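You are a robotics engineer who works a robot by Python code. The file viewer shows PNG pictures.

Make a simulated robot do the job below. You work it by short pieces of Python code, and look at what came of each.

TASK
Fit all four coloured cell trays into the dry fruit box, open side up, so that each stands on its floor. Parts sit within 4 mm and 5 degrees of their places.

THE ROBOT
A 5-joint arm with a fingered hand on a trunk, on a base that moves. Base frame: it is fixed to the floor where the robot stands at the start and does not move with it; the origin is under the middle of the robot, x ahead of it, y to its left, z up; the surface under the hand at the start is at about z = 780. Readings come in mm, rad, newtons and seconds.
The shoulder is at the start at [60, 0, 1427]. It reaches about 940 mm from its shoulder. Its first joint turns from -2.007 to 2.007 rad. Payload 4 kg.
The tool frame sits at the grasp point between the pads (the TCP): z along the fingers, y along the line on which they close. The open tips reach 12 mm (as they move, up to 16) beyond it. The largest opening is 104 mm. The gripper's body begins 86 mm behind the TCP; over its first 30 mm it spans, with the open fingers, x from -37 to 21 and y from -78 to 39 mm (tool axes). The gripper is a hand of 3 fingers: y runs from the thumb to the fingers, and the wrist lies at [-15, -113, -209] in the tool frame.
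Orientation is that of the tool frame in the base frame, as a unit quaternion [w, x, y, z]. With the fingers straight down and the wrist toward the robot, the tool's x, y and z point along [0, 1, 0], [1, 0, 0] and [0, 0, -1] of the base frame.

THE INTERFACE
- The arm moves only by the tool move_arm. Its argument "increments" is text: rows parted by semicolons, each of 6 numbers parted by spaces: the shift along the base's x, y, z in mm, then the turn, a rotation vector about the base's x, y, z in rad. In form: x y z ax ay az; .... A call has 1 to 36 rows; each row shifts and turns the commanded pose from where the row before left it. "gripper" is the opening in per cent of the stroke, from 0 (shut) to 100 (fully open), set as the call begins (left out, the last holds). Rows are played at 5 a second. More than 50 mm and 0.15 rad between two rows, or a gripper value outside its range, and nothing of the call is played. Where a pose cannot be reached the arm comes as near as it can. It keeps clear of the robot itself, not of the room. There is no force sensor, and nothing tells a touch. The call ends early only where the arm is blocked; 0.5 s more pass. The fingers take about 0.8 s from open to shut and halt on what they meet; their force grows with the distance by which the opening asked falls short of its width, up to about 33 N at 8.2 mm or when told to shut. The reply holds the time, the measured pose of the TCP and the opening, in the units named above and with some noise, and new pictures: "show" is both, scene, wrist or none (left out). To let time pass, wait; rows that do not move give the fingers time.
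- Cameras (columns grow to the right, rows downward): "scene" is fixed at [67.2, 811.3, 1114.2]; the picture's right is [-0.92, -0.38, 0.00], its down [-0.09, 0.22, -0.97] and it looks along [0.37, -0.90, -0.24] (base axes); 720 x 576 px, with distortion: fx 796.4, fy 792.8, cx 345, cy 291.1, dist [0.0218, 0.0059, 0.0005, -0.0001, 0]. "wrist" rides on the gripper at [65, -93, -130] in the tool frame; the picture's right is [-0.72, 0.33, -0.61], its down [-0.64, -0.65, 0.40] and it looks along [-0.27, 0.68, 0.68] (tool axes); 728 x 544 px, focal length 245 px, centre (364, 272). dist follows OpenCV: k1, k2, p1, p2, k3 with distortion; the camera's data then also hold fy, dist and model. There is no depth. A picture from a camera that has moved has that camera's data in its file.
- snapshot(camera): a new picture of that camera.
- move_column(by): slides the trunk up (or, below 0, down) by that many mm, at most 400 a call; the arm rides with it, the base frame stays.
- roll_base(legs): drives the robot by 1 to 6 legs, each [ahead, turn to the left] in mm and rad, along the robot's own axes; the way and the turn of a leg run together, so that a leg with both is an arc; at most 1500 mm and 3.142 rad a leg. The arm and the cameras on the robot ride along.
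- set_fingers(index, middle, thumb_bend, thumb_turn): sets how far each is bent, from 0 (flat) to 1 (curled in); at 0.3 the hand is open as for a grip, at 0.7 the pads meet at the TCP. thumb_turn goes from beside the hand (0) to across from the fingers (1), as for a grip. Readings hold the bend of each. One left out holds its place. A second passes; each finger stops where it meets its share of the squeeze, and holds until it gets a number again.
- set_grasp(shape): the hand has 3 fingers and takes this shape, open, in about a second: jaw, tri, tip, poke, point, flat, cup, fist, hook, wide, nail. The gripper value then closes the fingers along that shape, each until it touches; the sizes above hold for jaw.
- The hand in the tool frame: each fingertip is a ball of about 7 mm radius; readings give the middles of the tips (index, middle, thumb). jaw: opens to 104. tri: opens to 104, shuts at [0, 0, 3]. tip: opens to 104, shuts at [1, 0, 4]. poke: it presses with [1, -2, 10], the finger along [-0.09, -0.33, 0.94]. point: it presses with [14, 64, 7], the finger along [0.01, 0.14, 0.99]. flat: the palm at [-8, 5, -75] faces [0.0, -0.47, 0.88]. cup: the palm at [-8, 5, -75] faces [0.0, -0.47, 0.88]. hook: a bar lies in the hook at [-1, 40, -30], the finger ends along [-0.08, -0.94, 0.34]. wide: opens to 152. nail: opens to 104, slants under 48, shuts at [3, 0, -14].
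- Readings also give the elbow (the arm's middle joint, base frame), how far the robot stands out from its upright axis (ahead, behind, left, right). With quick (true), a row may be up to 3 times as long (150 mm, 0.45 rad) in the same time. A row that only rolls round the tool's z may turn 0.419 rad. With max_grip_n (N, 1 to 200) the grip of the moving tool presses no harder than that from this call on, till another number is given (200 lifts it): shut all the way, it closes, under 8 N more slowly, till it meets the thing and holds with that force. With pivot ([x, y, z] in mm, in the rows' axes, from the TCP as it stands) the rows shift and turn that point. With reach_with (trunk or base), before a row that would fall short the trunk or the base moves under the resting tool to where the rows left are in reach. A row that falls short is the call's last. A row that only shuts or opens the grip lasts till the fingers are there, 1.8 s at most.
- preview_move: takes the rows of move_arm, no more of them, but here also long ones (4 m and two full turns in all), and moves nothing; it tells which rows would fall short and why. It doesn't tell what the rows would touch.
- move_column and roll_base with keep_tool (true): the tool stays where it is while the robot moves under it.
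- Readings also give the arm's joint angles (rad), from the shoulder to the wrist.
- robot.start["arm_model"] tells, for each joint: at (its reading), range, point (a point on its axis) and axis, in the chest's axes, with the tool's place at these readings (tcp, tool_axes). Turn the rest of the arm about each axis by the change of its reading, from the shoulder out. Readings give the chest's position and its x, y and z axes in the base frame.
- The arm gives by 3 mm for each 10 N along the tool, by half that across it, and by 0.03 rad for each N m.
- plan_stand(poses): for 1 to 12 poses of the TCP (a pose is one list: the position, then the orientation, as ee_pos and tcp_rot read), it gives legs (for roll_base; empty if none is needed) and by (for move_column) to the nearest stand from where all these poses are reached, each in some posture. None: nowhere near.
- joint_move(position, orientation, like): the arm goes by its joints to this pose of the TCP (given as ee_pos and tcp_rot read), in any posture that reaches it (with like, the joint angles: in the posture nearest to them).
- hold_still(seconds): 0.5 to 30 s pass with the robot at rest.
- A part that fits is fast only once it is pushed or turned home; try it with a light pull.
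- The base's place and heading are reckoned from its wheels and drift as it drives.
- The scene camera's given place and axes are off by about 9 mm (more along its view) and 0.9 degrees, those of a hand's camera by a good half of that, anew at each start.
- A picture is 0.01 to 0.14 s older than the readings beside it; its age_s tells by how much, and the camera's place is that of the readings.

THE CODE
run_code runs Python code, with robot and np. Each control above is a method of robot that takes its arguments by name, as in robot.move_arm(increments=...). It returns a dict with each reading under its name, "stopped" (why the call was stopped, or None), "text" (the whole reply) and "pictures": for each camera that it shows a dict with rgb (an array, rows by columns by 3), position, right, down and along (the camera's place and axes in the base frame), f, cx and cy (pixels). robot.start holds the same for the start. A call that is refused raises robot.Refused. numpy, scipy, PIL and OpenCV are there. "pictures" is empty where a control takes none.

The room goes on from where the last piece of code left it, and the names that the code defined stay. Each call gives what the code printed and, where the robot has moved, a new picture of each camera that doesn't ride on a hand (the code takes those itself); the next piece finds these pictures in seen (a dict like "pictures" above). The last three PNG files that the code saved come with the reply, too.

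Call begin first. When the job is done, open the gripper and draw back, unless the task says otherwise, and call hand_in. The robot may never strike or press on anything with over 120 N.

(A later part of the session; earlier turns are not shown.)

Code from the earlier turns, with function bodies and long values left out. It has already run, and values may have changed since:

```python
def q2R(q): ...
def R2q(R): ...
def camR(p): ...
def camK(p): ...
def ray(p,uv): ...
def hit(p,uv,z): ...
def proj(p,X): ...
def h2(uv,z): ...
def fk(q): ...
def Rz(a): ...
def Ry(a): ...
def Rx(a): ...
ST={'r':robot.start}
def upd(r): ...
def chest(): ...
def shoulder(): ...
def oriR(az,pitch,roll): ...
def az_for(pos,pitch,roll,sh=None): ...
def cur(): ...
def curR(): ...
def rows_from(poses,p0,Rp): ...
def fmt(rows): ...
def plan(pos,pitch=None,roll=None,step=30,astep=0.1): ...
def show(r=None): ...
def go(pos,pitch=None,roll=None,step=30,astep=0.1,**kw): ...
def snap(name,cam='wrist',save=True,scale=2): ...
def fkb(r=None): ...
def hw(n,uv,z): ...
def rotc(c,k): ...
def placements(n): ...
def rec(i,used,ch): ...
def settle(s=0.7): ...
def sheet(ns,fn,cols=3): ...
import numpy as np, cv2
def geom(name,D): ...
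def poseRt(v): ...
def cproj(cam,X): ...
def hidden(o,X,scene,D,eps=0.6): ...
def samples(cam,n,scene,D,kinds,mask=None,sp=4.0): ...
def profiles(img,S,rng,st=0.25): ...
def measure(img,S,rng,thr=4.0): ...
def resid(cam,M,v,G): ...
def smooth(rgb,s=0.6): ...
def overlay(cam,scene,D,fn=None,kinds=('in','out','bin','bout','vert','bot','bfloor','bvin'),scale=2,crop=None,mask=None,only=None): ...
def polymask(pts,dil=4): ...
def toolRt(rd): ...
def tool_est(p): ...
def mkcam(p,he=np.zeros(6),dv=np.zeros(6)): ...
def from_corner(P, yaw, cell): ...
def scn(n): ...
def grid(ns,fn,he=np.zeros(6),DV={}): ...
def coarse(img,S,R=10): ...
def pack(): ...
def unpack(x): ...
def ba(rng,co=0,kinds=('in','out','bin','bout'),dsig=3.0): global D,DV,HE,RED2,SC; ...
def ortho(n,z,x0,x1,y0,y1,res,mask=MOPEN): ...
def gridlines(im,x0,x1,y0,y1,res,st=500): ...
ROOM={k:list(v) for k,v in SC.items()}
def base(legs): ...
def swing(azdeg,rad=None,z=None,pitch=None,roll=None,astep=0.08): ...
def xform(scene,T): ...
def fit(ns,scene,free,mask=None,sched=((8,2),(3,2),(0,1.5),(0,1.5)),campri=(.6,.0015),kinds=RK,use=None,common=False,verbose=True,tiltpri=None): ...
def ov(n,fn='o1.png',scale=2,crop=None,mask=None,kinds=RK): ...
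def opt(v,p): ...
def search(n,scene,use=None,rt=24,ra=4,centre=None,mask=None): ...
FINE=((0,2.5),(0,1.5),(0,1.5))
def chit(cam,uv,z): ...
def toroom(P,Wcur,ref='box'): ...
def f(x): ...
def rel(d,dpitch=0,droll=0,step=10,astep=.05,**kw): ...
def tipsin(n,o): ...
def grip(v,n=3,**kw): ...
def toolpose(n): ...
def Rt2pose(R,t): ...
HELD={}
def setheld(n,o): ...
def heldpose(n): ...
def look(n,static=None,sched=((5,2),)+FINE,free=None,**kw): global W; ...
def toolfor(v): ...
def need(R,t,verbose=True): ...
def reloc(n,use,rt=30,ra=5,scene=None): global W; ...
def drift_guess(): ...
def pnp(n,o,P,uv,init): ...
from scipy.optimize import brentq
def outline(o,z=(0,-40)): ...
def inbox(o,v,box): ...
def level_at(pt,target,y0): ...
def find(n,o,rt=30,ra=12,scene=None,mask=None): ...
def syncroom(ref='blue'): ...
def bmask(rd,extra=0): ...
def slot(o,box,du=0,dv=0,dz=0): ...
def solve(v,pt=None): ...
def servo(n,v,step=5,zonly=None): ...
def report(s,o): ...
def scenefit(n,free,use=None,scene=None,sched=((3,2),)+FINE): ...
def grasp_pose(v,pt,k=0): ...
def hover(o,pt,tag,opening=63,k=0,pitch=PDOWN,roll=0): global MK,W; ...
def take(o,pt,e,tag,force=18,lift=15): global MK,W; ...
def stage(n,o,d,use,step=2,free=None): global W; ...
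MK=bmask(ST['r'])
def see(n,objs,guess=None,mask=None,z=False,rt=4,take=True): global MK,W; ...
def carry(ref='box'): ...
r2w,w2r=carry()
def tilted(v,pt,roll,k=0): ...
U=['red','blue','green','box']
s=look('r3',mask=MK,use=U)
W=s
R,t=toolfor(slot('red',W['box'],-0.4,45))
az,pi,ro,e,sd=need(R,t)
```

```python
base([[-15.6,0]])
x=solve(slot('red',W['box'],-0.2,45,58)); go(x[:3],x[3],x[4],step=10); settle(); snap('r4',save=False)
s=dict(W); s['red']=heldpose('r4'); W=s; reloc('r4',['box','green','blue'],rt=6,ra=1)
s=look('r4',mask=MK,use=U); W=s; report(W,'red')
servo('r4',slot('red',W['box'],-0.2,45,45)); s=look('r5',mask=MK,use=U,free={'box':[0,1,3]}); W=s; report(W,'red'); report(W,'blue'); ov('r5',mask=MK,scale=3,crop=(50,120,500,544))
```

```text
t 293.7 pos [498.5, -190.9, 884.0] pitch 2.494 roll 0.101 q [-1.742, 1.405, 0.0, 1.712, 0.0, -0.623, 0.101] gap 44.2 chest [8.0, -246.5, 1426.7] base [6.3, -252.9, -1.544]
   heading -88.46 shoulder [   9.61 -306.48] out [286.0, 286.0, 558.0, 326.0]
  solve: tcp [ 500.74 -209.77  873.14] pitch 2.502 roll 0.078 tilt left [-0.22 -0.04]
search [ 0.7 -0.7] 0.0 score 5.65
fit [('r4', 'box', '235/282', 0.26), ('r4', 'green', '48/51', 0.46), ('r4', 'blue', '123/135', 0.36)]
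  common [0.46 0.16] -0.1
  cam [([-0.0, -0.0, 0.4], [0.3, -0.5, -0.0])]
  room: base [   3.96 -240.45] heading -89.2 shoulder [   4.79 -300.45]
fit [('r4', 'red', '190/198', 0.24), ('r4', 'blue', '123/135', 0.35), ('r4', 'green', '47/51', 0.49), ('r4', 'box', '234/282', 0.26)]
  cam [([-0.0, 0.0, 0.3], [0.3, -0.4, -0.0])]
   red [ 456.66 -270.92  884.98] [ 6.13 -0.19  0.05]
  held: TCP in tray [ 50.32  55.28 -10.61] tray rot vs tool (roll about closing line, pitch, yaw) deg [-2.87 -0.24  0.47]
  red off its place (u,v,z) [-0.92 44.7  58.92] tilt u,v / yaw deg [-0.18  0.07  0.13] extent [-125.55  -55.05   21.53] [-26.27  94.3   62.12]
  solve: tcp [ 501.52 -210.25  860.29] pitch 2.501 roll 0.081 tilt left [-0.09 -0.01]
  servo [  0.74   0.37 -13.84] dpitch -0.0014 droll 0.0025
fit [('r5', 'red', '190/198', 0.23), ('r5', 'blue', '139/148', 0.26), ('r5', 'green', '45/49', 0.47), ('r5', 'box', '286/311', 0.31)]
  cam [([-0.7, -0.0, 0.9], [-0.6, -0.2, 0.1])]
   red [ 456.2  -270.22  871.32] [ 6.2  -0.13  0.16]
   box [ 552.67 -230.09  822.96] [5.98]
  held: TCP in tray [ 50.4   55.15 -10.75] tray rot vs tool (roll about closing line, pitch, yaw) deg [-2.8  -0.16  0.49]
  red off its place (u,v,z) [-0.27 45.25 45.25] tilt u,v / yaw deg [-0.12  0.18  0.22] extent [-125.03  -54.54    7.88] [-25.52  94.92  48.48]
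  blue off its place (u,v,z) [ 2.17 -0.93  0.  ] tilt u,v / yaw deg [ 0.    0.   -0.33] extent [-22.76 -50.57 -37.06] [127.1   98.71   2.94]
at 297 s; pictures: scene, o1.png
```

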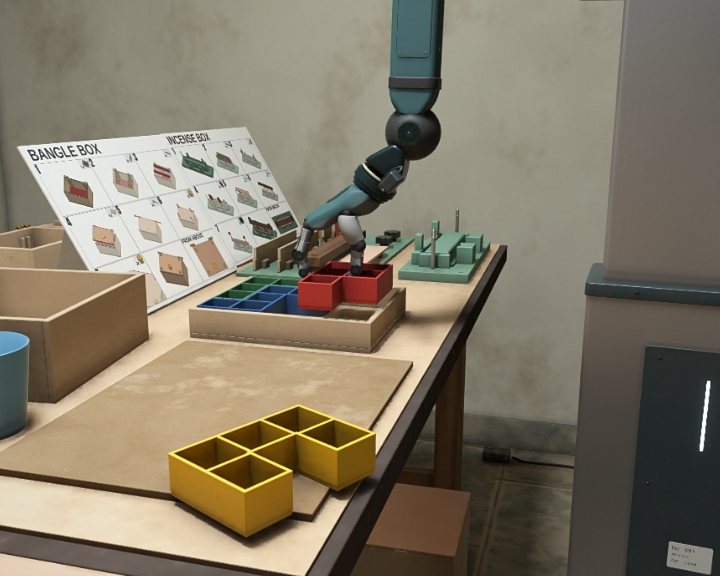

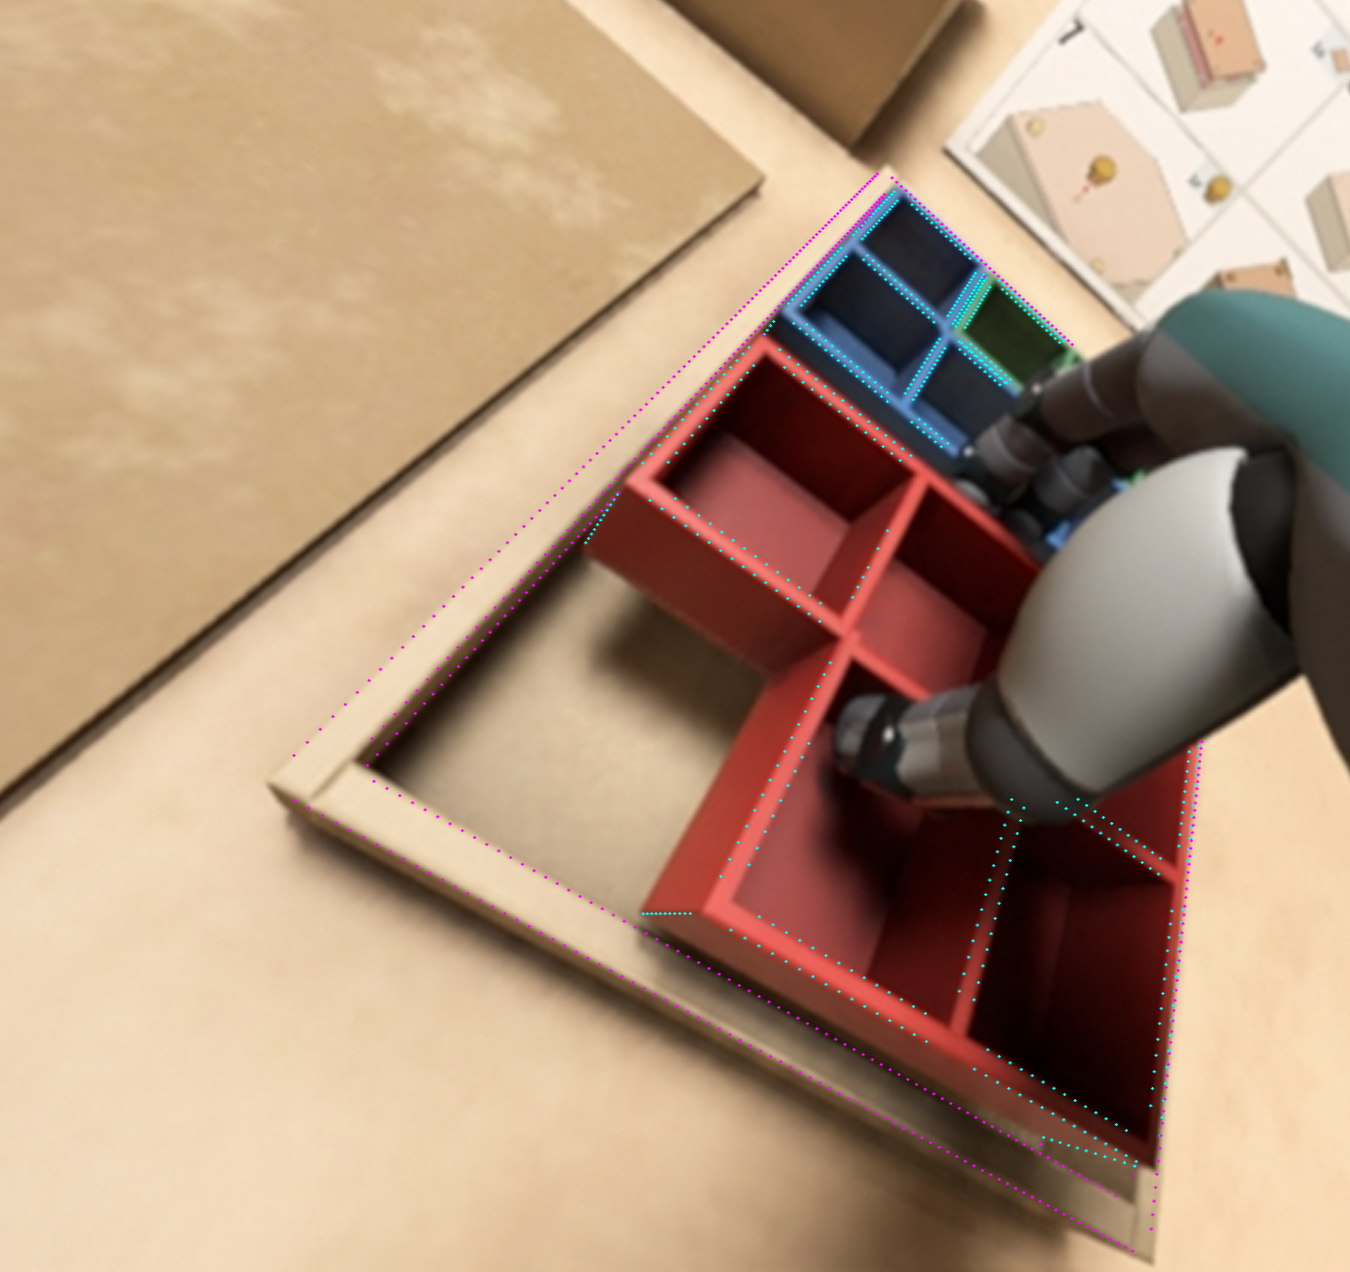

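```python
FB={'box':[0,1,3]}
d,e=stage('r6','red',(0.8,0,-5),U,free=FB)
d,e=stage('r7','red',(0.5-d[0],0,-9),U,free=FB)
if np.abs(np.degrees(e[:2])).max()<1.2 and d[2]<33:
    d,e=stage('r8','red',(0.3-d[0],0,-14),U,step=3,free=FB)
    if np.abs(np.degrees(e[:2])).max()<1.2:
        d,e=stage('r9','red',(0.0-d[0],0,2-d[2]),U,step=3,free=FB); ov('r9',mask=MK,scale=3,crop=(50,120,500,544))
```

```text
fit [('r6', 'red', '193/203', 0.21), ('r6', 'blue', '142/150', 0.35), ('r6', 'green', '48/54', 0.24), ('r6', 'box', '276/327', 0.27)]
  cam [([0.1, 0.4, 0.6], [0.2, -0.2, 0.1])]
   red [ 456.32 -269.47  865.68] [ 5.08 -0.05  0.02]
   box [ 553.36 -230.42  822.96] [5.92]
  held: TCP in tray [ 50.49  54.65 -10.86] tray rot vs tool (roll about closing line, pitch, yaw) deg [-2.72 -0.39 -0.57]
  tips [[6.3, 28.4, 3.9], [-11.0, 28.9, 3.7], [0.5, -31.7, 2.7]]
  red off its place (u,v,z) [ 0.03 45.74 39.73] tilt u,v / yaw deg [-0.05  0.03 -0.84] extent [-125.43  -54.44    2.57] [-24.23  95.29  42.75]
fit [('r7', 'red', '195/202', 0.22), ('r7', 'blue', '138/150', 0.29), ('r7', 'green', '54/63', 0.45), ('r7', 'box', '294/328', 0.3)]
  cam [([-0.4, 0.5, -0.6], [0.7, -0.3, 0.5])]
   red [ 456.77 -269.06  856.56] [ 5.38  0.02 -0.01]
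   box [ 553.3  -230.48  822.96] [5.94]
  held: TCP in tray [ 50.52  54.7  -10.95] tray rot vs tool (roll about closing line, pitch, yaw) deg [-2.73 -0.37 -0.34]
  tips [[6.3, 28.4, 3.9], [-11.0, 28.9, 3.7], [0.5, -31.7, 2.7]]
  red off its place (u,v,z) [ 0.39 46.32 30.68] tilt u,v / yaw deg [ 0.01 -0.01 -0.56] extent [-124.75  -53.62   -6.42] [-24.28  95.87  33.64]
fit [('r8', 'red', '183/200', 0.21), ('r8', 'blue', '138/153', 0.36), ('r8', 'green', '65/75', 0.36), ('r8', 'box', '312/345', 0.28)]
  cam [([0.2, 0.0, 0.6], [0.7, -1.0, 0.1])]
   red [ 457.78 -270.27  843.41] [ 6.19 -0.54 -0.02]
   box [ 553.03 -230.48  822.96] [5.87]
  held: TCP in tray [ 50.58  55.04 -11.01] tray rot vs tool (roll about closing line, pitch, yaw) deg [-3.27 -0.32  0.53]
  tips [[5.9, 28.6, 3.7], [-11.2, 28.2, 4.1], [-0.5, -31.8, 3.4]]
  red off its place (u,v,z) [ 0.96 45.32 17.12] tilt u,v / yaw deg [-0.54  0.04  0.31] extent [-123.75  -54.84  -20.76] [-24.19  95.06  20.69]
fit [('r9', 'red', '170/187', 0.25), ('r9', 'blue', '143/155', 0.22), ('r9', 'green', '71/82', 0.31), ('r9', 'box', '327/355', 0.29)]
  cam [([-0.5, -0.1, -0.5], [0.9, -0.7, -0.2])]
   red [ 456.29 -271.32  829.57] [6.06 0.28 0.95]
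   box [ 553.15 -230.47  822.96] [5.92]
  held: TCP in tray [ 50.74  55.18 -11.39] tray rot vs tool (roll about closing line, pitch, yaw) deg [-2.33  0.56  0.36]
  tips [[6.2, 29.6, 4.1], [-11.2, 28.2, 4.1], [-0.2, -31.4, 3.2]]
  red off its place (u,v,z) [-0.66 44.44  3.46] tilt u,v / yaw deg [0.38 0.92 0.14] extent [-125.87  -55.19  -34.74] [-26.01  94.31   7.5 ]
at 305 s; pictures: scene, o1.png
```

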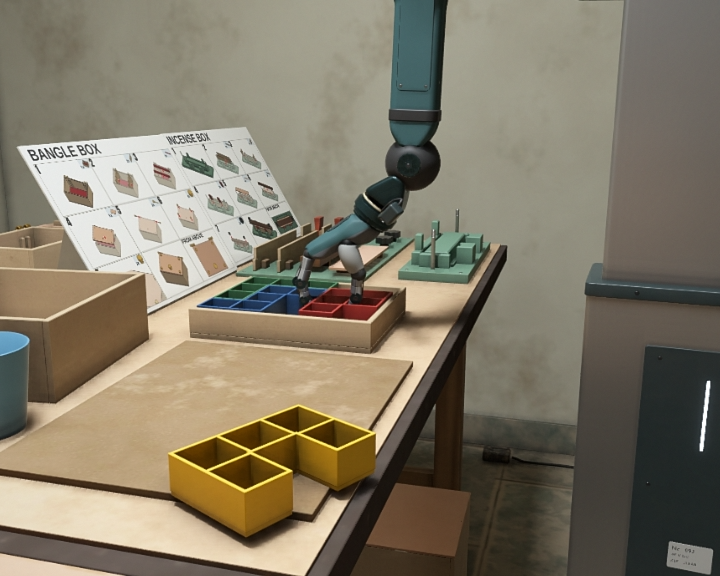

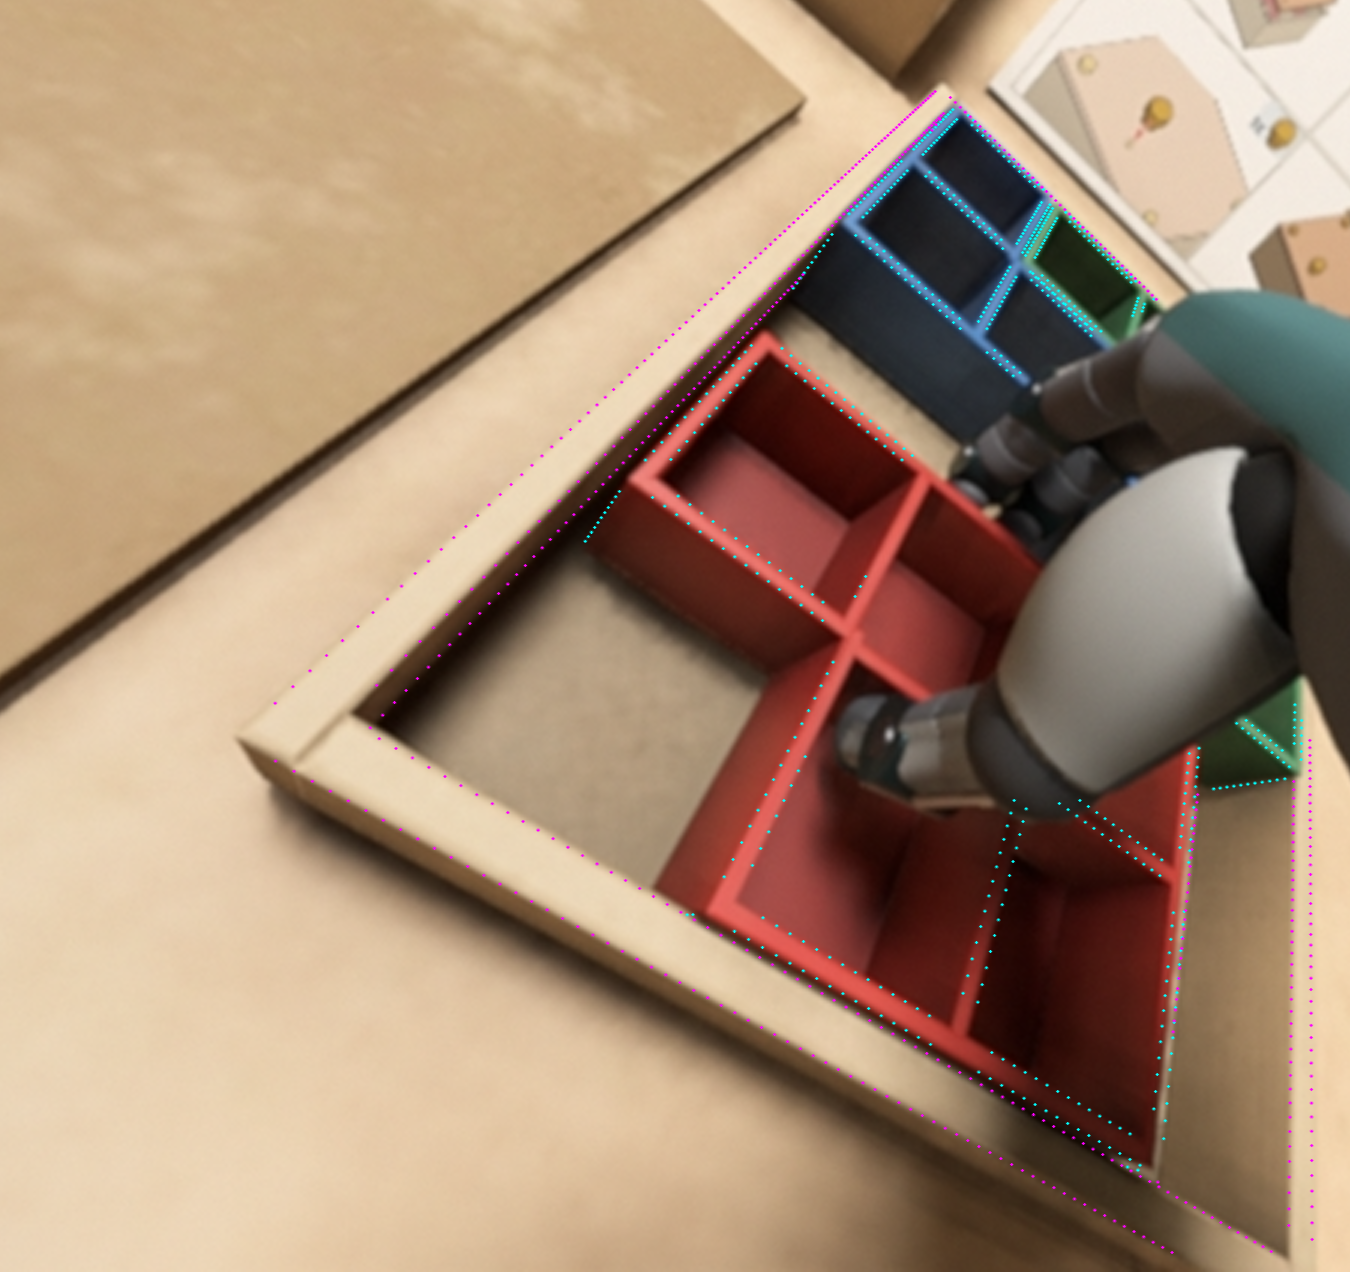

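```python
d,e=stage('r10','red',(0.2,0,-3.6),U,step=1.5,free=FB)
grip(51); grip(59); settle(); print(ST['r']['fingertips']); HELD['o']=None
rel([0,0,33],step=5); settle()
W['red']=W['red'][:4]; W['red'][2]=825.9
r_=see('r11',U,{'red':(0,0,0)}); e=tipsin('r11','red'); ov('r11',mask=MK,scale=3,crop=(50,120,550,544))
```

```text
fit [('r10', 'red', '170/187', 0.18), ('r10', 'blue', '142/155', 0.29), ('r10', 'green', '70/80', 0.31), ('r10', 'box', '336/357', 0.26)]
  cam [([0.0, -0.1, 0.6], [0.5, -1.0, -0.2])]
   red [ 455.88 -271.    826.22] [ 5.97  0.14 -0.03]
   box [ 552.95 -230.53  822.96] [5.91]
  held: TCP in tray [ 50.7   54.92 -11.43] tray rot vs tool (roll about closing line, pitch, yaw) deg [-2.53 -0.27  0.28]
  tips [[5.4, 27.8, 3.8], [-11.2, 28.2, 4.1], [-0.1, -32.5, 3.2]]
  red off its place (u,v,z) [-0.77 44.76  0.44] tilt u,v / yaw deg [ 0.14 -0.05  0.07] extent [-125.31  -54.8   -36.83] [-26.16  94.41   3.62]
[[6.2, 38.3, 3.9], [-11.2, 38.4, 3.8], [0.2, -39.2, 3.9]]
search [ 1.53 -0.22] -0.4 score 5.33
fit [('r11', 'red', '184/205', 0.28), ('r11', 'blue', '141/153', 0.32), ('r11', 'green', '61/71', 0.25), ('r11', 'box', '338/374', 0.24)]
  cam [([0.0, 0.0, -0.4], [0.2, -0.5, -0.0])]
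   red [ 455.94 -270.87  825.9 ] [5.94]
   blue [ 557.41 -255.54  825.9 ] [6.07]
   green [ 561.08 -304.98  825.78] [5.2]
   box [ 552.78 -230.29  822.96] [5.95]
  red off its place (u,v,z) [-0.52 44.66  0.  ] tilt u,v / yaw deg [ 0.  0. -0.] extent [-125.02  -54.84  -37.06] [-26.01  94.16   2.94]
  blue off its place (u,v,z) [ 1.88 -0.49  0.  ] tilt u,v / yaw deg [0.   0.   0.12] extent [-22.57 -50.15 -37.06] [126.32  99.18   2.94]
  green off its place (u,v,z) [ 0.9  -1.07 -0.12] tilt u,v / yaw deg [ 0.    0.   -0.75] extent [ -24.31 -101.28  -37.18] [126.63  48.35   2.82]
TCP in red [50.17 54.05 20.26] tips [[88.5, 60.3, 16.4], [88.5, 42.9, 15.7], [10.9, 54.6, 16.7]] rot err deg [ 2.62  0.42 -0.27]
at 312 s; pictures: scene, o1.png
```

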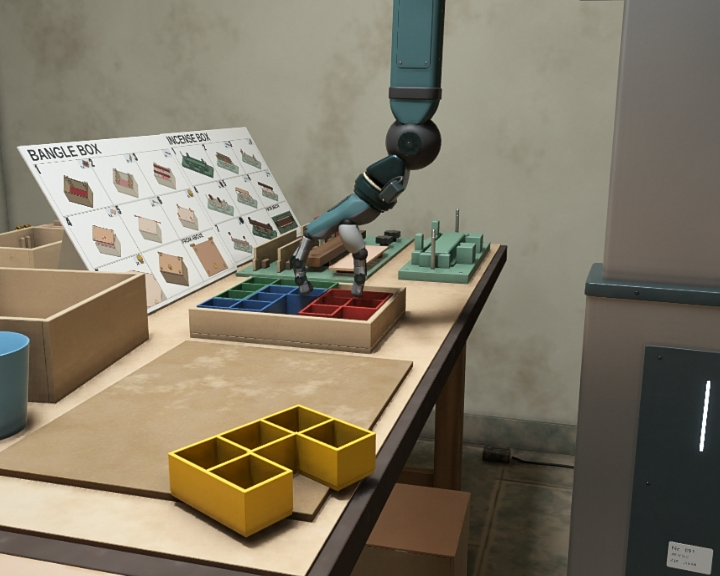

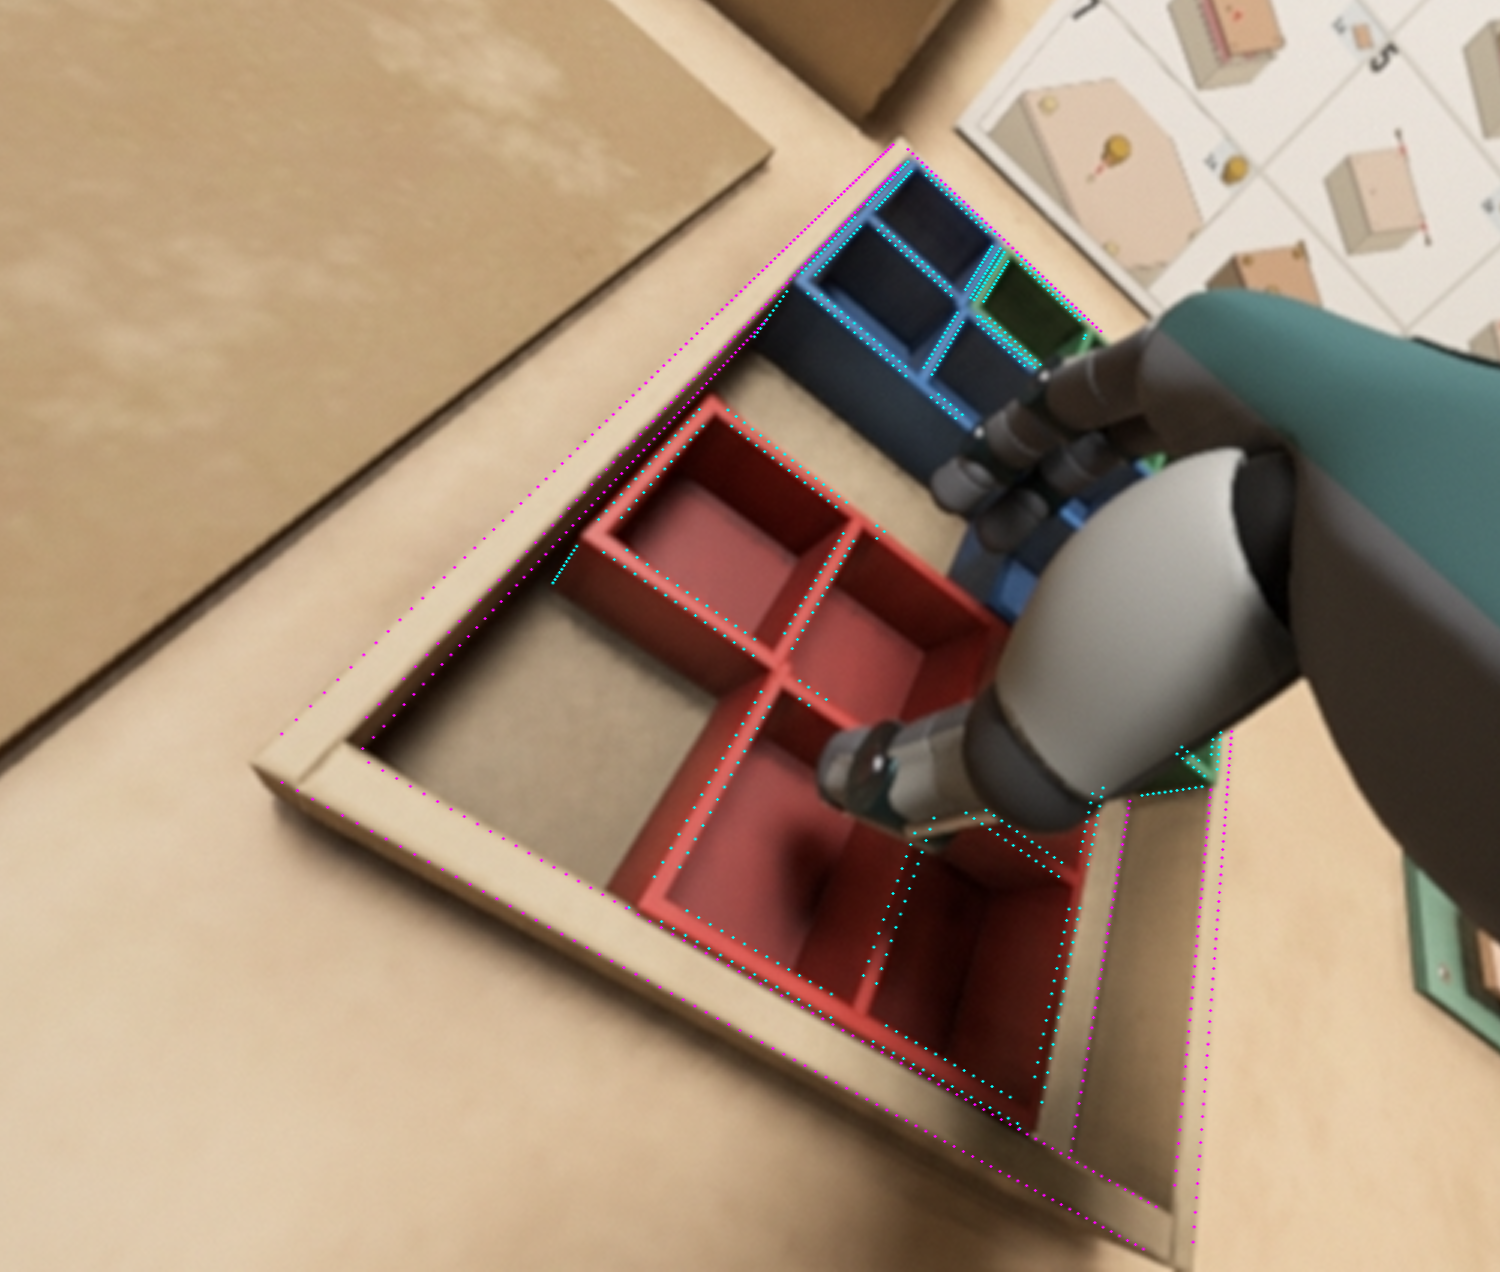

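```python
Rr=poseRt(W['red'])[0]; Rb=poseRt(W['box'])[0]
rel(Rr@(np.array([25,50,22])-e),gripper=15); settle()
rel([0,0,-31],step=6); settle(); r_=see('r12',U,{'red':(0,0,0)},rt=2); e=tipsin('r12','red')
rel(Rb@[0,-20,0],step=2.5); settle(); r_=see('r13',U,{'red':(0,-15,0)},rt=6); e=tipsin('r13','red'); ov('r13',mask=MK,scale=3,crop=(50,120,550,544))
```

```text
search [1.82 0.41] -0.5 score 5.99
fit [('r12', 'red', '149/164', 0.19), ('r12', 'blue', '164/169', 0.33), ('r12', 'green', '80/80', 0.4), ('r12', 'box', '351/364', 0.23)]
  cam [([-0.0, -0.0, 0.3], [-0.2, -1.2, -0.0])]
   red [ 456.84 -270.34  825.9 ] [5.86]
   blue [ 558.48 -254.95  825.9 ] [5.97]
   green [ 562.29 -305.69  825.78] [5.78]
   box [ 553.86 -229.71  822.96] [5.95]
  red off its place (u,v,z) [-0.64 44.59  0.  ] tilt u,v / yaw deg [ 0.    0.   -0.09] extent [-125.24  -54.98  -37.06] [-26.01  94.1    2.94]
  blue off its place (u,v,z) [ 1.96 -0.56  0.  ] tilt u,v / yaw deg [0.   0.   0.02] extent [-22.53 -50.09 -37.06] [126.45  98.97   2.94]
  green off its place (u,v,z) [ 0.61 -1.65 -0.12] tilt u,v / yaw deg [ 0.    0.   -0.17] extent [ -24.05 -101.31  -37.18] [125.39  47.83   2.82]
TCP in red [26.39 50.67 -9.64] tips [[42.0, 56.7, -13.5], [41.4, 39.8, -14.3], [10.5, 51.6, -12.8]] rot err deg [ 2.73  0.29 -0.64]
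search [12.6  -2.08] -2.4 score 5.22
fit [('r13', 'red', '154/166', 0.15), ('r13', 'blue', '203/204', 0.35), ('r13', 'green', '106/106', 0.51), ('r13', 'box', '313/329', 0.19)]
  cam [([0.0, 0.0, -0.6], [-0.0, -0.8, 0.0])]
   red [ 458.59 -285.26  825.9 ] [3.2]
   blue [ 558.04 -255.09  825.9 ] [6.19]
   green [ 561.85 -305.68  825.78] [5.87]
   box [ 553.38 -229.71  822.96] [6.]
  red off its place (u,v,z) [ 1.85 28.15  0.  ] tilt u,v / yaw deg [ 0.    0.   -2.81] extent [-125.75  -73.45  -37.06] [-19.57  77.77   2.94]
  blue off its place (u,v,z) [ 1.82 -0.57  0.  ] tilt u,v / yaw deg [0.   0.   0.18] extent [-22.59 -50.3  -37.06] [126.24  99.17   2.94]
  green off its place (u,v,z) [ 0.55 -1.6  -0.12] tilt u,v / yaw deg [ 0.    0.   -0.13] extent [ -24.08 -101.22  -37.18] [125.26  47.89   2.82]
TCP in red [22.4  47.48 -9.16] tips [[38.0, 53.6, -12.9], [37.5, 36.7, -13.8], [6.5, 48.4, -12.5]] rot err deg [ 2.81 -0.08 -0.41]
at 319 s; pictures: scene, o1.png
```

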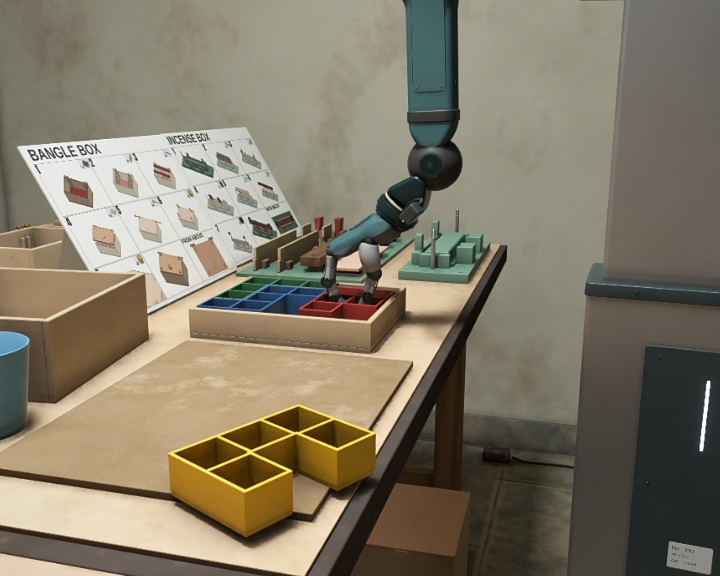

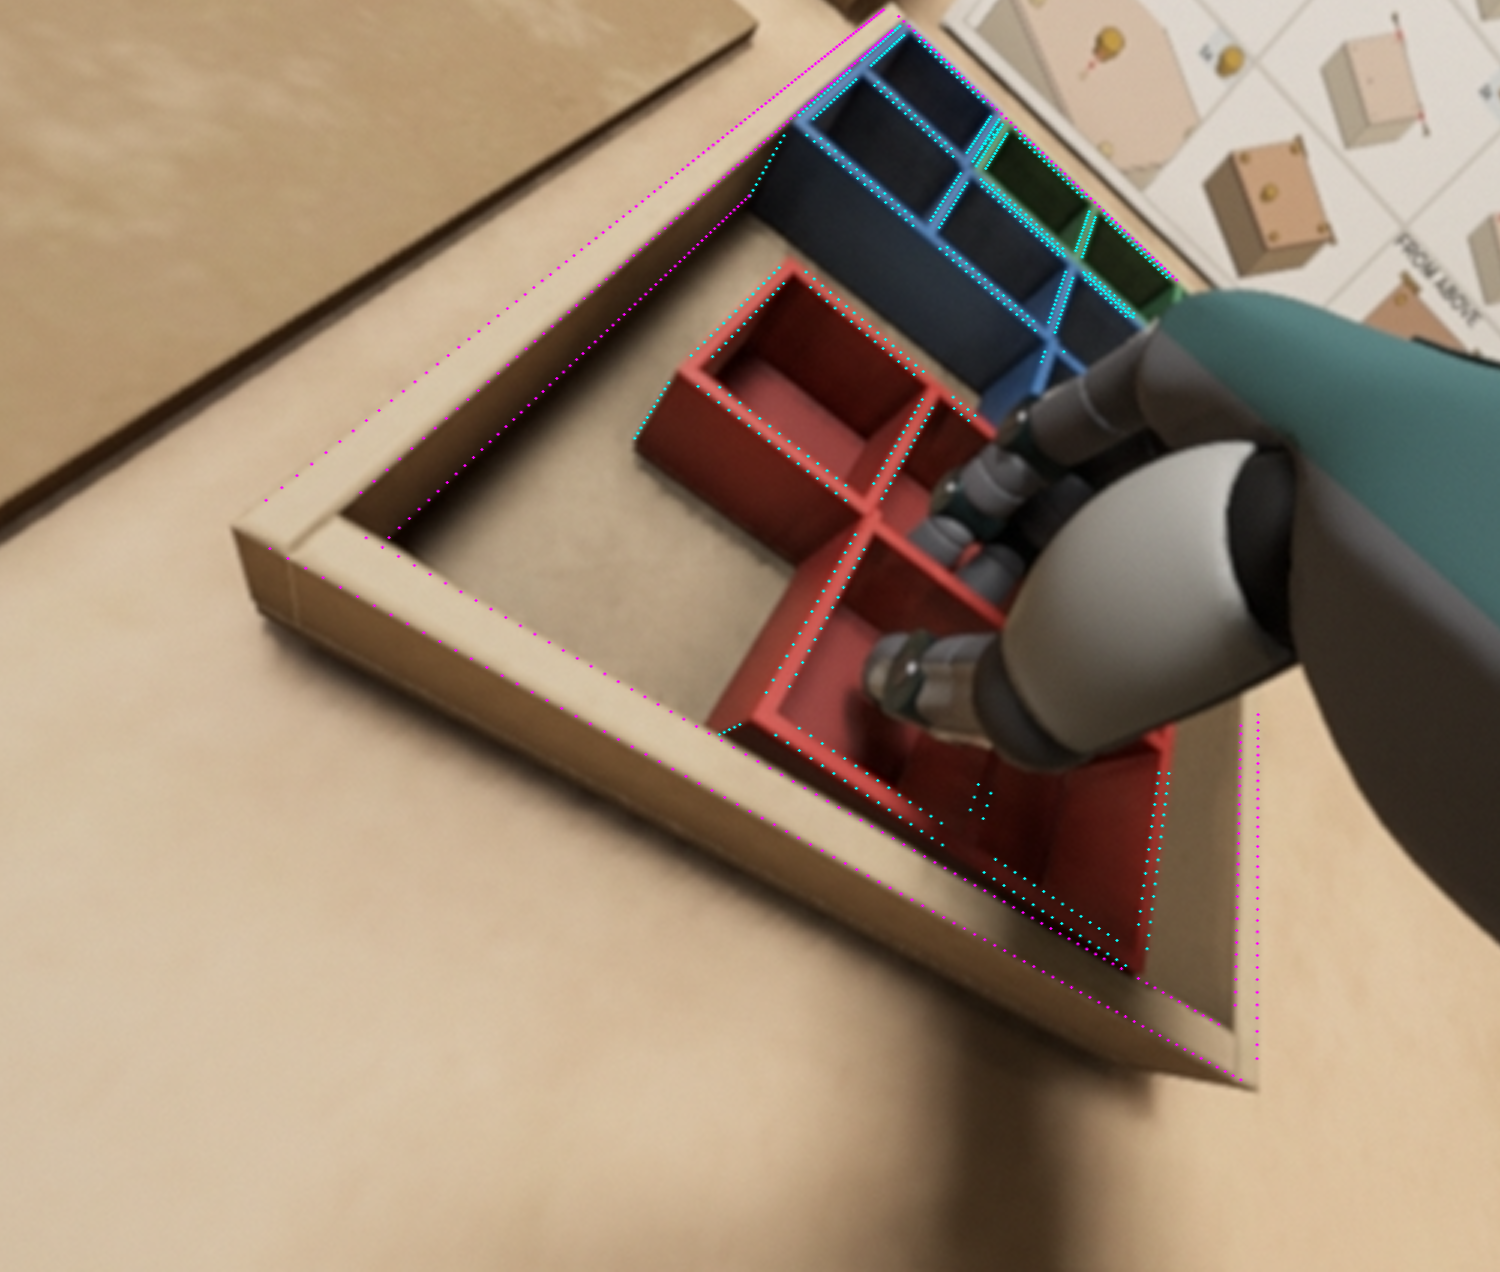

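```python
rel(Rb@[-5,1,0],step=1.5); settle(); W['red'][3]+=np.radians(1.5); r_=see('r14',U,{'red':(-1,0,0)},rt=4); e=tipsin('r14','red'); print(ST['r']['fingertips'])
```

```text
search [ 3.23 -0.94] -0.5 score 5.64
fit [('r14', 'red', '152/164', 0.16), ('r14', 'blue', '204/207', 0.39), ('r14', 'green', '107/107', 0.45), ('r14', 'box', '313/323', 0.24)]
  cam [([0.0, -0.0, -0.5], [-0.1, -0.7, 0.0])]
   red [ 457.86 -286.    825.9 ] [4.2]
   blue [ 557.76 -255.91  825.9 ] [6.21]
   green [ 561.02 -306.36  825.78] [5.77]
   box [ 553.13 -230.52  822.96] [5.97]
  red off its place (u,v,z) [ 0.7  28.79  0.  ] tilt u,v / yaw deg [ 0.    0.   -1.77] extent [-125.77  -72.06  -37.06] [-22.21  78.39   2.94]
  blue off its place (u,v,z) [ 1.76 -0.53  0.  ] tilt u,v / yaw deg [0.   0.   0.23] extent [-22.64 -50.33 -37.06] [126.15  99.28   2.94]
  green off its place (u,v,z) [ 0.06 -1.5  -0.12] tilt u,v / yaw deg [ 0.    0.   -0.21] extent [ -24.63 -101.2   -37.18] [124.91  47.98   2.82]
TCP in red [18.55 48.   -9.79] tips [[34.3, 53.8, -13.6], [33.5, 37.0, -14.4], [2.7, 49.1, -13.1]] rot err deg [ 2.88 -0.09 -1.38]
[[6.0, 15.6, 4.1], [-10.9, 15.2, 4.1], [0.6, -15.9, 3.3]]
at 321 s; pictures: scene
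```

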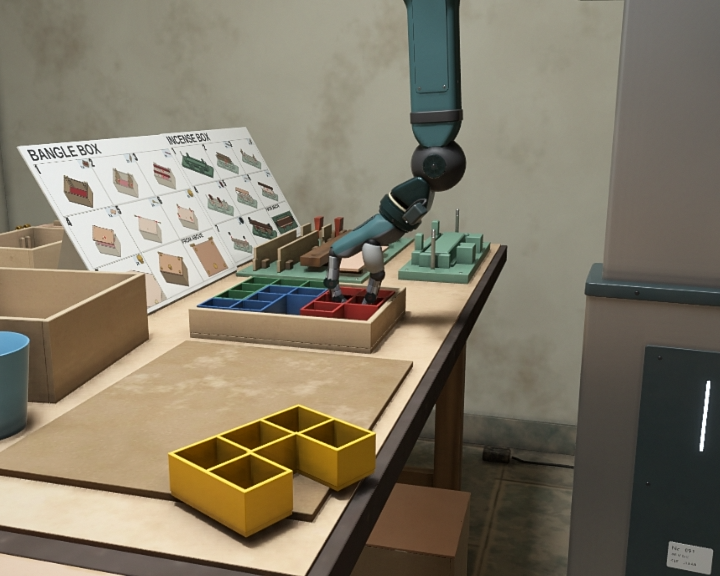

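```python
rel(Rb@[-1.3,-2,0],step=1); rel(Rb@[0,-12,0],step=2); settle(); W['red'][3]+=np.radians(1); r_=see('r15',U,{'red':(-1,-13,0)},rt=4); e=tipsin('r15','red'); print(ST['r']['fingertips'])
d=r_['red'][0]
if d[1]<18:
    rel(Rb@[0,-(d[1]-2),0],step=2); settle(); r_=see('r16',U,{'red':(0,-(d[1]-2),0)},rt=4); e=tipsin('r16','red'); print(ST['r']['fingertips']); ov('r16',mask=MK,scale=3,crop=(50,60,550,544))
```

```text
search [-2.05 -1.77] 0.5 score 5.64
fit [('r15', 'red', '140/160', 0.16), ('r15', 'blue', '236/237', 0.34), ('r15', 'green', '139/139', 0.49), ('r15', 'box', '324/334', 0.27)]
  cam [([-0.0, -0.0, -0.2], [0.2, -1.2, -0.0])]
   red [ 458.89 -301.19  825.9 ] [5.74]
   blue [ 557.64 -255.9   825.9 ] [6.17]
   green [ 560.62 -305.98  825.78] [5.46]
   box [ 553.   -230.58  822.96] [6.]
  red off its place (u,v,z) [-0.8  14.48  0.  ] tilt u,v / yaw deg [ 0.    0.   -0.25] extent [-125.58  -85.22  -37.06] [-25.92  63.99   2.94]
  blue off its place (u,v,z) [ 1.81 -0.52  0.  ] tilt u,v / yaw deg [0.   0.   0.18] extent [-22.61 -50.24 -37.06] [126.23  99.21   2.94]
  green off its place (u,v,z) [-0.02 -1.44 -0.12] tilt u,v / yaw deg [ 0.    0.   -0.54] extent [ -25.03 -101.45  -37.18] [125.36  48.01   2.82]
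TCP in red [18.8  48.92 -9.31] tips [[34.8, 53.9, -13.1], [33.2, 37.5, -14.0], [3.0, 50.9, -12.6]] rot err deg [ 2.73 -0.13 -4.36]
[[6.0, 15.6, 4.1], [-10.5, 15.2, 4.2], [0.6, -15.9, 3.3]]
search [-0.44 -0.66] 0.1 score 5.78
fit [('r16', 'red', '147/159', 0.16), ('r16', 'blue', '260/265', 0.32), ('r16', 'green', '153/159', 0.45), ('r16', 'box', '309/323', 0.35)]
  cam [([-0.0, 0.0, -0.5], [0.1, -1.1, -0.0])]
   red [ 459.97 -314.11  825.9 ] [5.77]
   blue [ 557.34 -255.32  825.9 ] [6.19]
   green [ 560.78 -306.56  825.78] [6.19]
   box [ 552.64 -230.03  822.96] [6.01]
  red off its place (u,v,z) [-0.79  0.95  0.  ] tilt u,v / yaw deg [ 0.    0.   -0.24] extent [-125.56  -98.73  -37.06] [-25.94  50.47   2.94]
  blue off its place (u,v,z) [ 1.88 -0.5   0.  ] tilt u,v / yaw deg [0.   0.   0.18] extent [-22.54 -50.23 -37.06] [126.3   99.24   2.94]
  green off its place (u,v,z) [-0.01 -1.74 -0.12] tilt u,v / yaw deg [0.   0.   0.18] extent [ -24.49 -101.55  -37.18] [124.67  47.93   2.82]
TCP in red [19.01 49.61 -9.13] tips [[35.2, 54.1, -12.9], [32.8, 36.4, -13.7], [3.3, 52.0, -12.4]] rot err deg [ 2.87 -0.1  -6.05]
[[6.0, 15.6, 4.1], [-11.9, 15.1, 4.0], [0.6, -15.9, 3.3]]
at 326 s; pictures: scene, o1.png
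```

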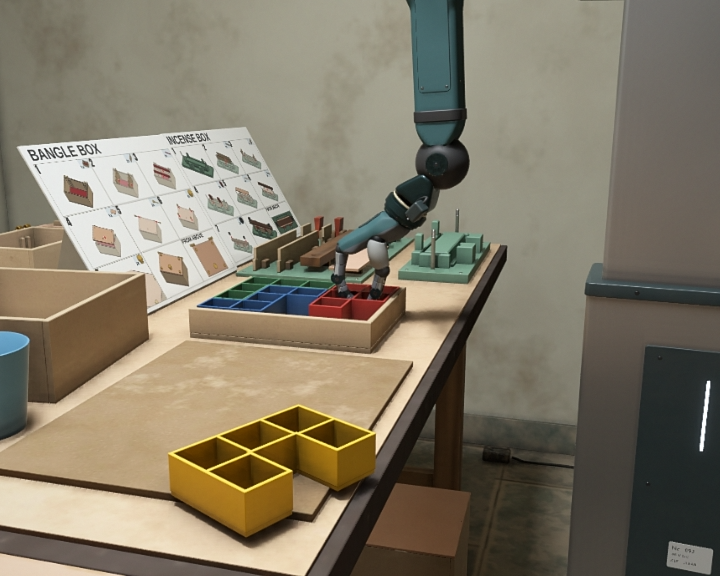

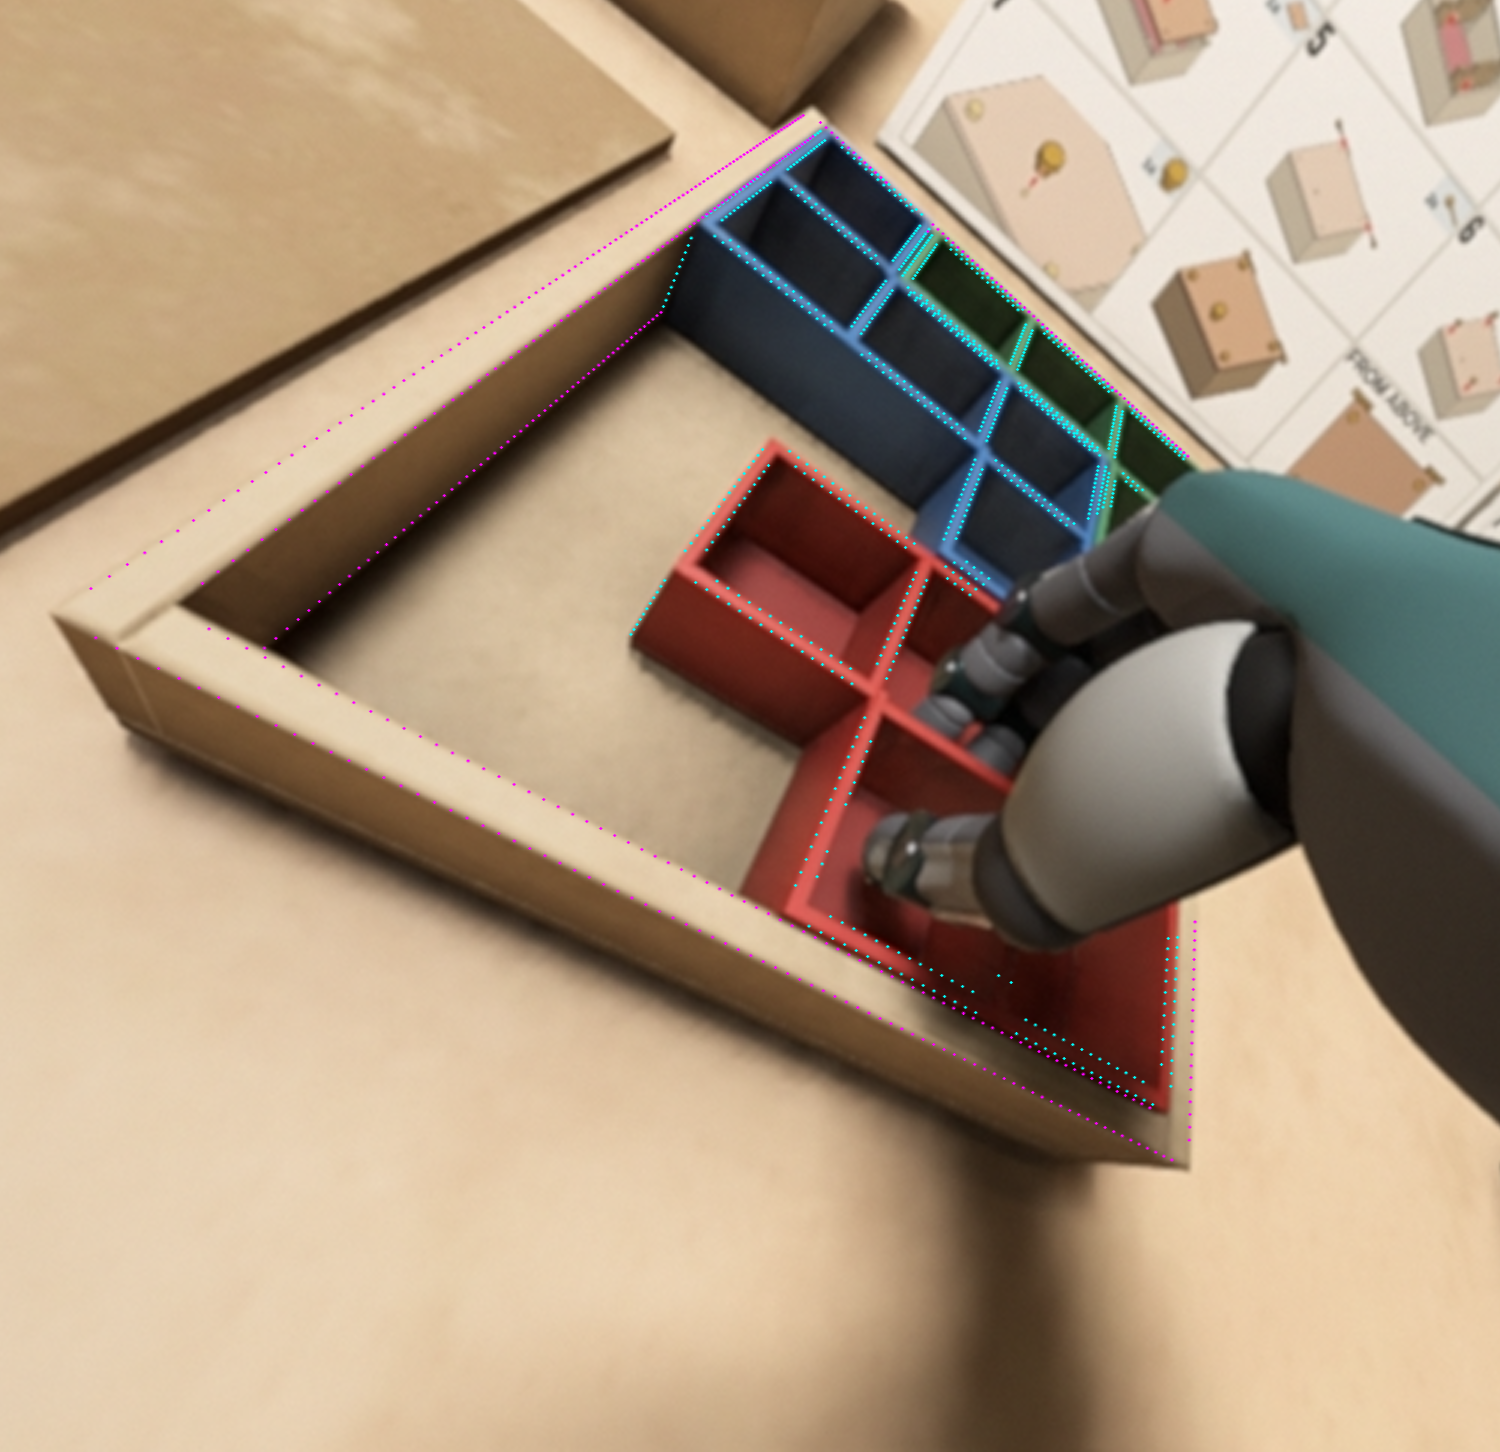

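```python
rel(Rb@[0.3,-2.6,0],step=1); settle(); r_=see('r17',U,{'red':(0,-2.4,0)},rt=2); e=tipsin('r17','red')
rel(Rb@[2,2,0],step=1); rel(Rb@[8.5,0,0],step=2); settle(); r_=see('r18',U,{'red':(0,0,0)},rt=2); e=tipsin('r18','red')
```

```text
search [1.95 0.42] -0.6 score 5.62
fit [('r17', 'red', '143/156', 0.13), ('r17', 'blue', '259/268', 0.3), ('r17', 'green', '161/162', 0.5), ('r17', 'box', '285/301', 0.33)]
  cam [([-0.0, 0.0, 0.2], [0.2, -1.4, -0.0])]
   red [ 460.55 -316.16  825.9 ] [5.72]
   blue [ 557.68 -255.51  825.9 ] [6.14]
   green [ 561.33 -306.49  825.78] [6.04]
   box [ 553.23 -230.21  822.96] [6.05]
  red off its place (u,v,z) [-0.99 -0.87  0.  ] tilt u,v / yaw deg [ 0.    0.   -0.33] extent [-125.86 -100.63  -37.06] [-26.01  48.65   2.94]
  blue off its place (u,v,z) [ 1.68 -0.55  0.  ] tilt u,v / yaw deg [0.   0.   0.09] extent [-22.78 -50.17 -37.06] [126.14  99.07   2.94]
  green off its place (u,v,z) [ 0.02 -1.72 -0.12] tilt u,v / yaw deg [ 0.    0.   -0.01] extent [ -24.49 -101.23  -37.18] [124.54  47.78   2.82]
TCP in red [19.52 49.75 -9.52] tips [[35.7, 54.3, -13.3], [33.3, 36.5, -14.1], [3.8, 52.2, -12.8]] rot err deg [ 2.73 -0.12 -6.08]
search [ 1.14 -1.35] -0.1 score 5.72
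fit [('r18', 'red', '147/158', 0.15), ('r18', 'blue', '238/255', 0.3), ('r18', 'green', '149/150', 0.58), ('r18', 'box', '302/315', 0.37)]
  cam [([-0.0, 0.0, -0.3], [0.3, -1.0, -0.0])]
   red [ 461.05 -317.26  825.9 ] [5.7]
   blue [ 558.49 -256.4   825.9 ] [6.15]
   green [ 562.15 -307.44  825.78] [6.05]
   box [ 553.6  -231.22  822.96] [5.87]
  red off its place (u,v,z) [-0.74 -1.21  0.  ] tilt u,v / yaw deg [ 0.    0.   -0.18] extent [-125.44 -100.84  -37.06] [-25.98  48.31   2.94]
  blue off its place (u,v,z) [ 2.04 -0.31  0.  ] tilt u,v / yaw deg [0.   0.   0.28] extent [-22.33 -50.17 -37.06] [126.42  99.55   2.94]
  green off its place (u,v,z) [ 0.61 -1.48 -0.12] tilt u,v / yaw deg [0.   0.   0.17] extent [ -23.87 -101.27  -37.18] [125.28  48.18   2.82]
TCP in red [30.64 51.71 -9.68] tips [[46.8, 56.2, -13.5], [44.6, 39.2, -13.6], [14.9, 54.2, -12.9]] rot err deg [ 2.86 -0.13 -6.06]
at 331 s; pictures: scene
```

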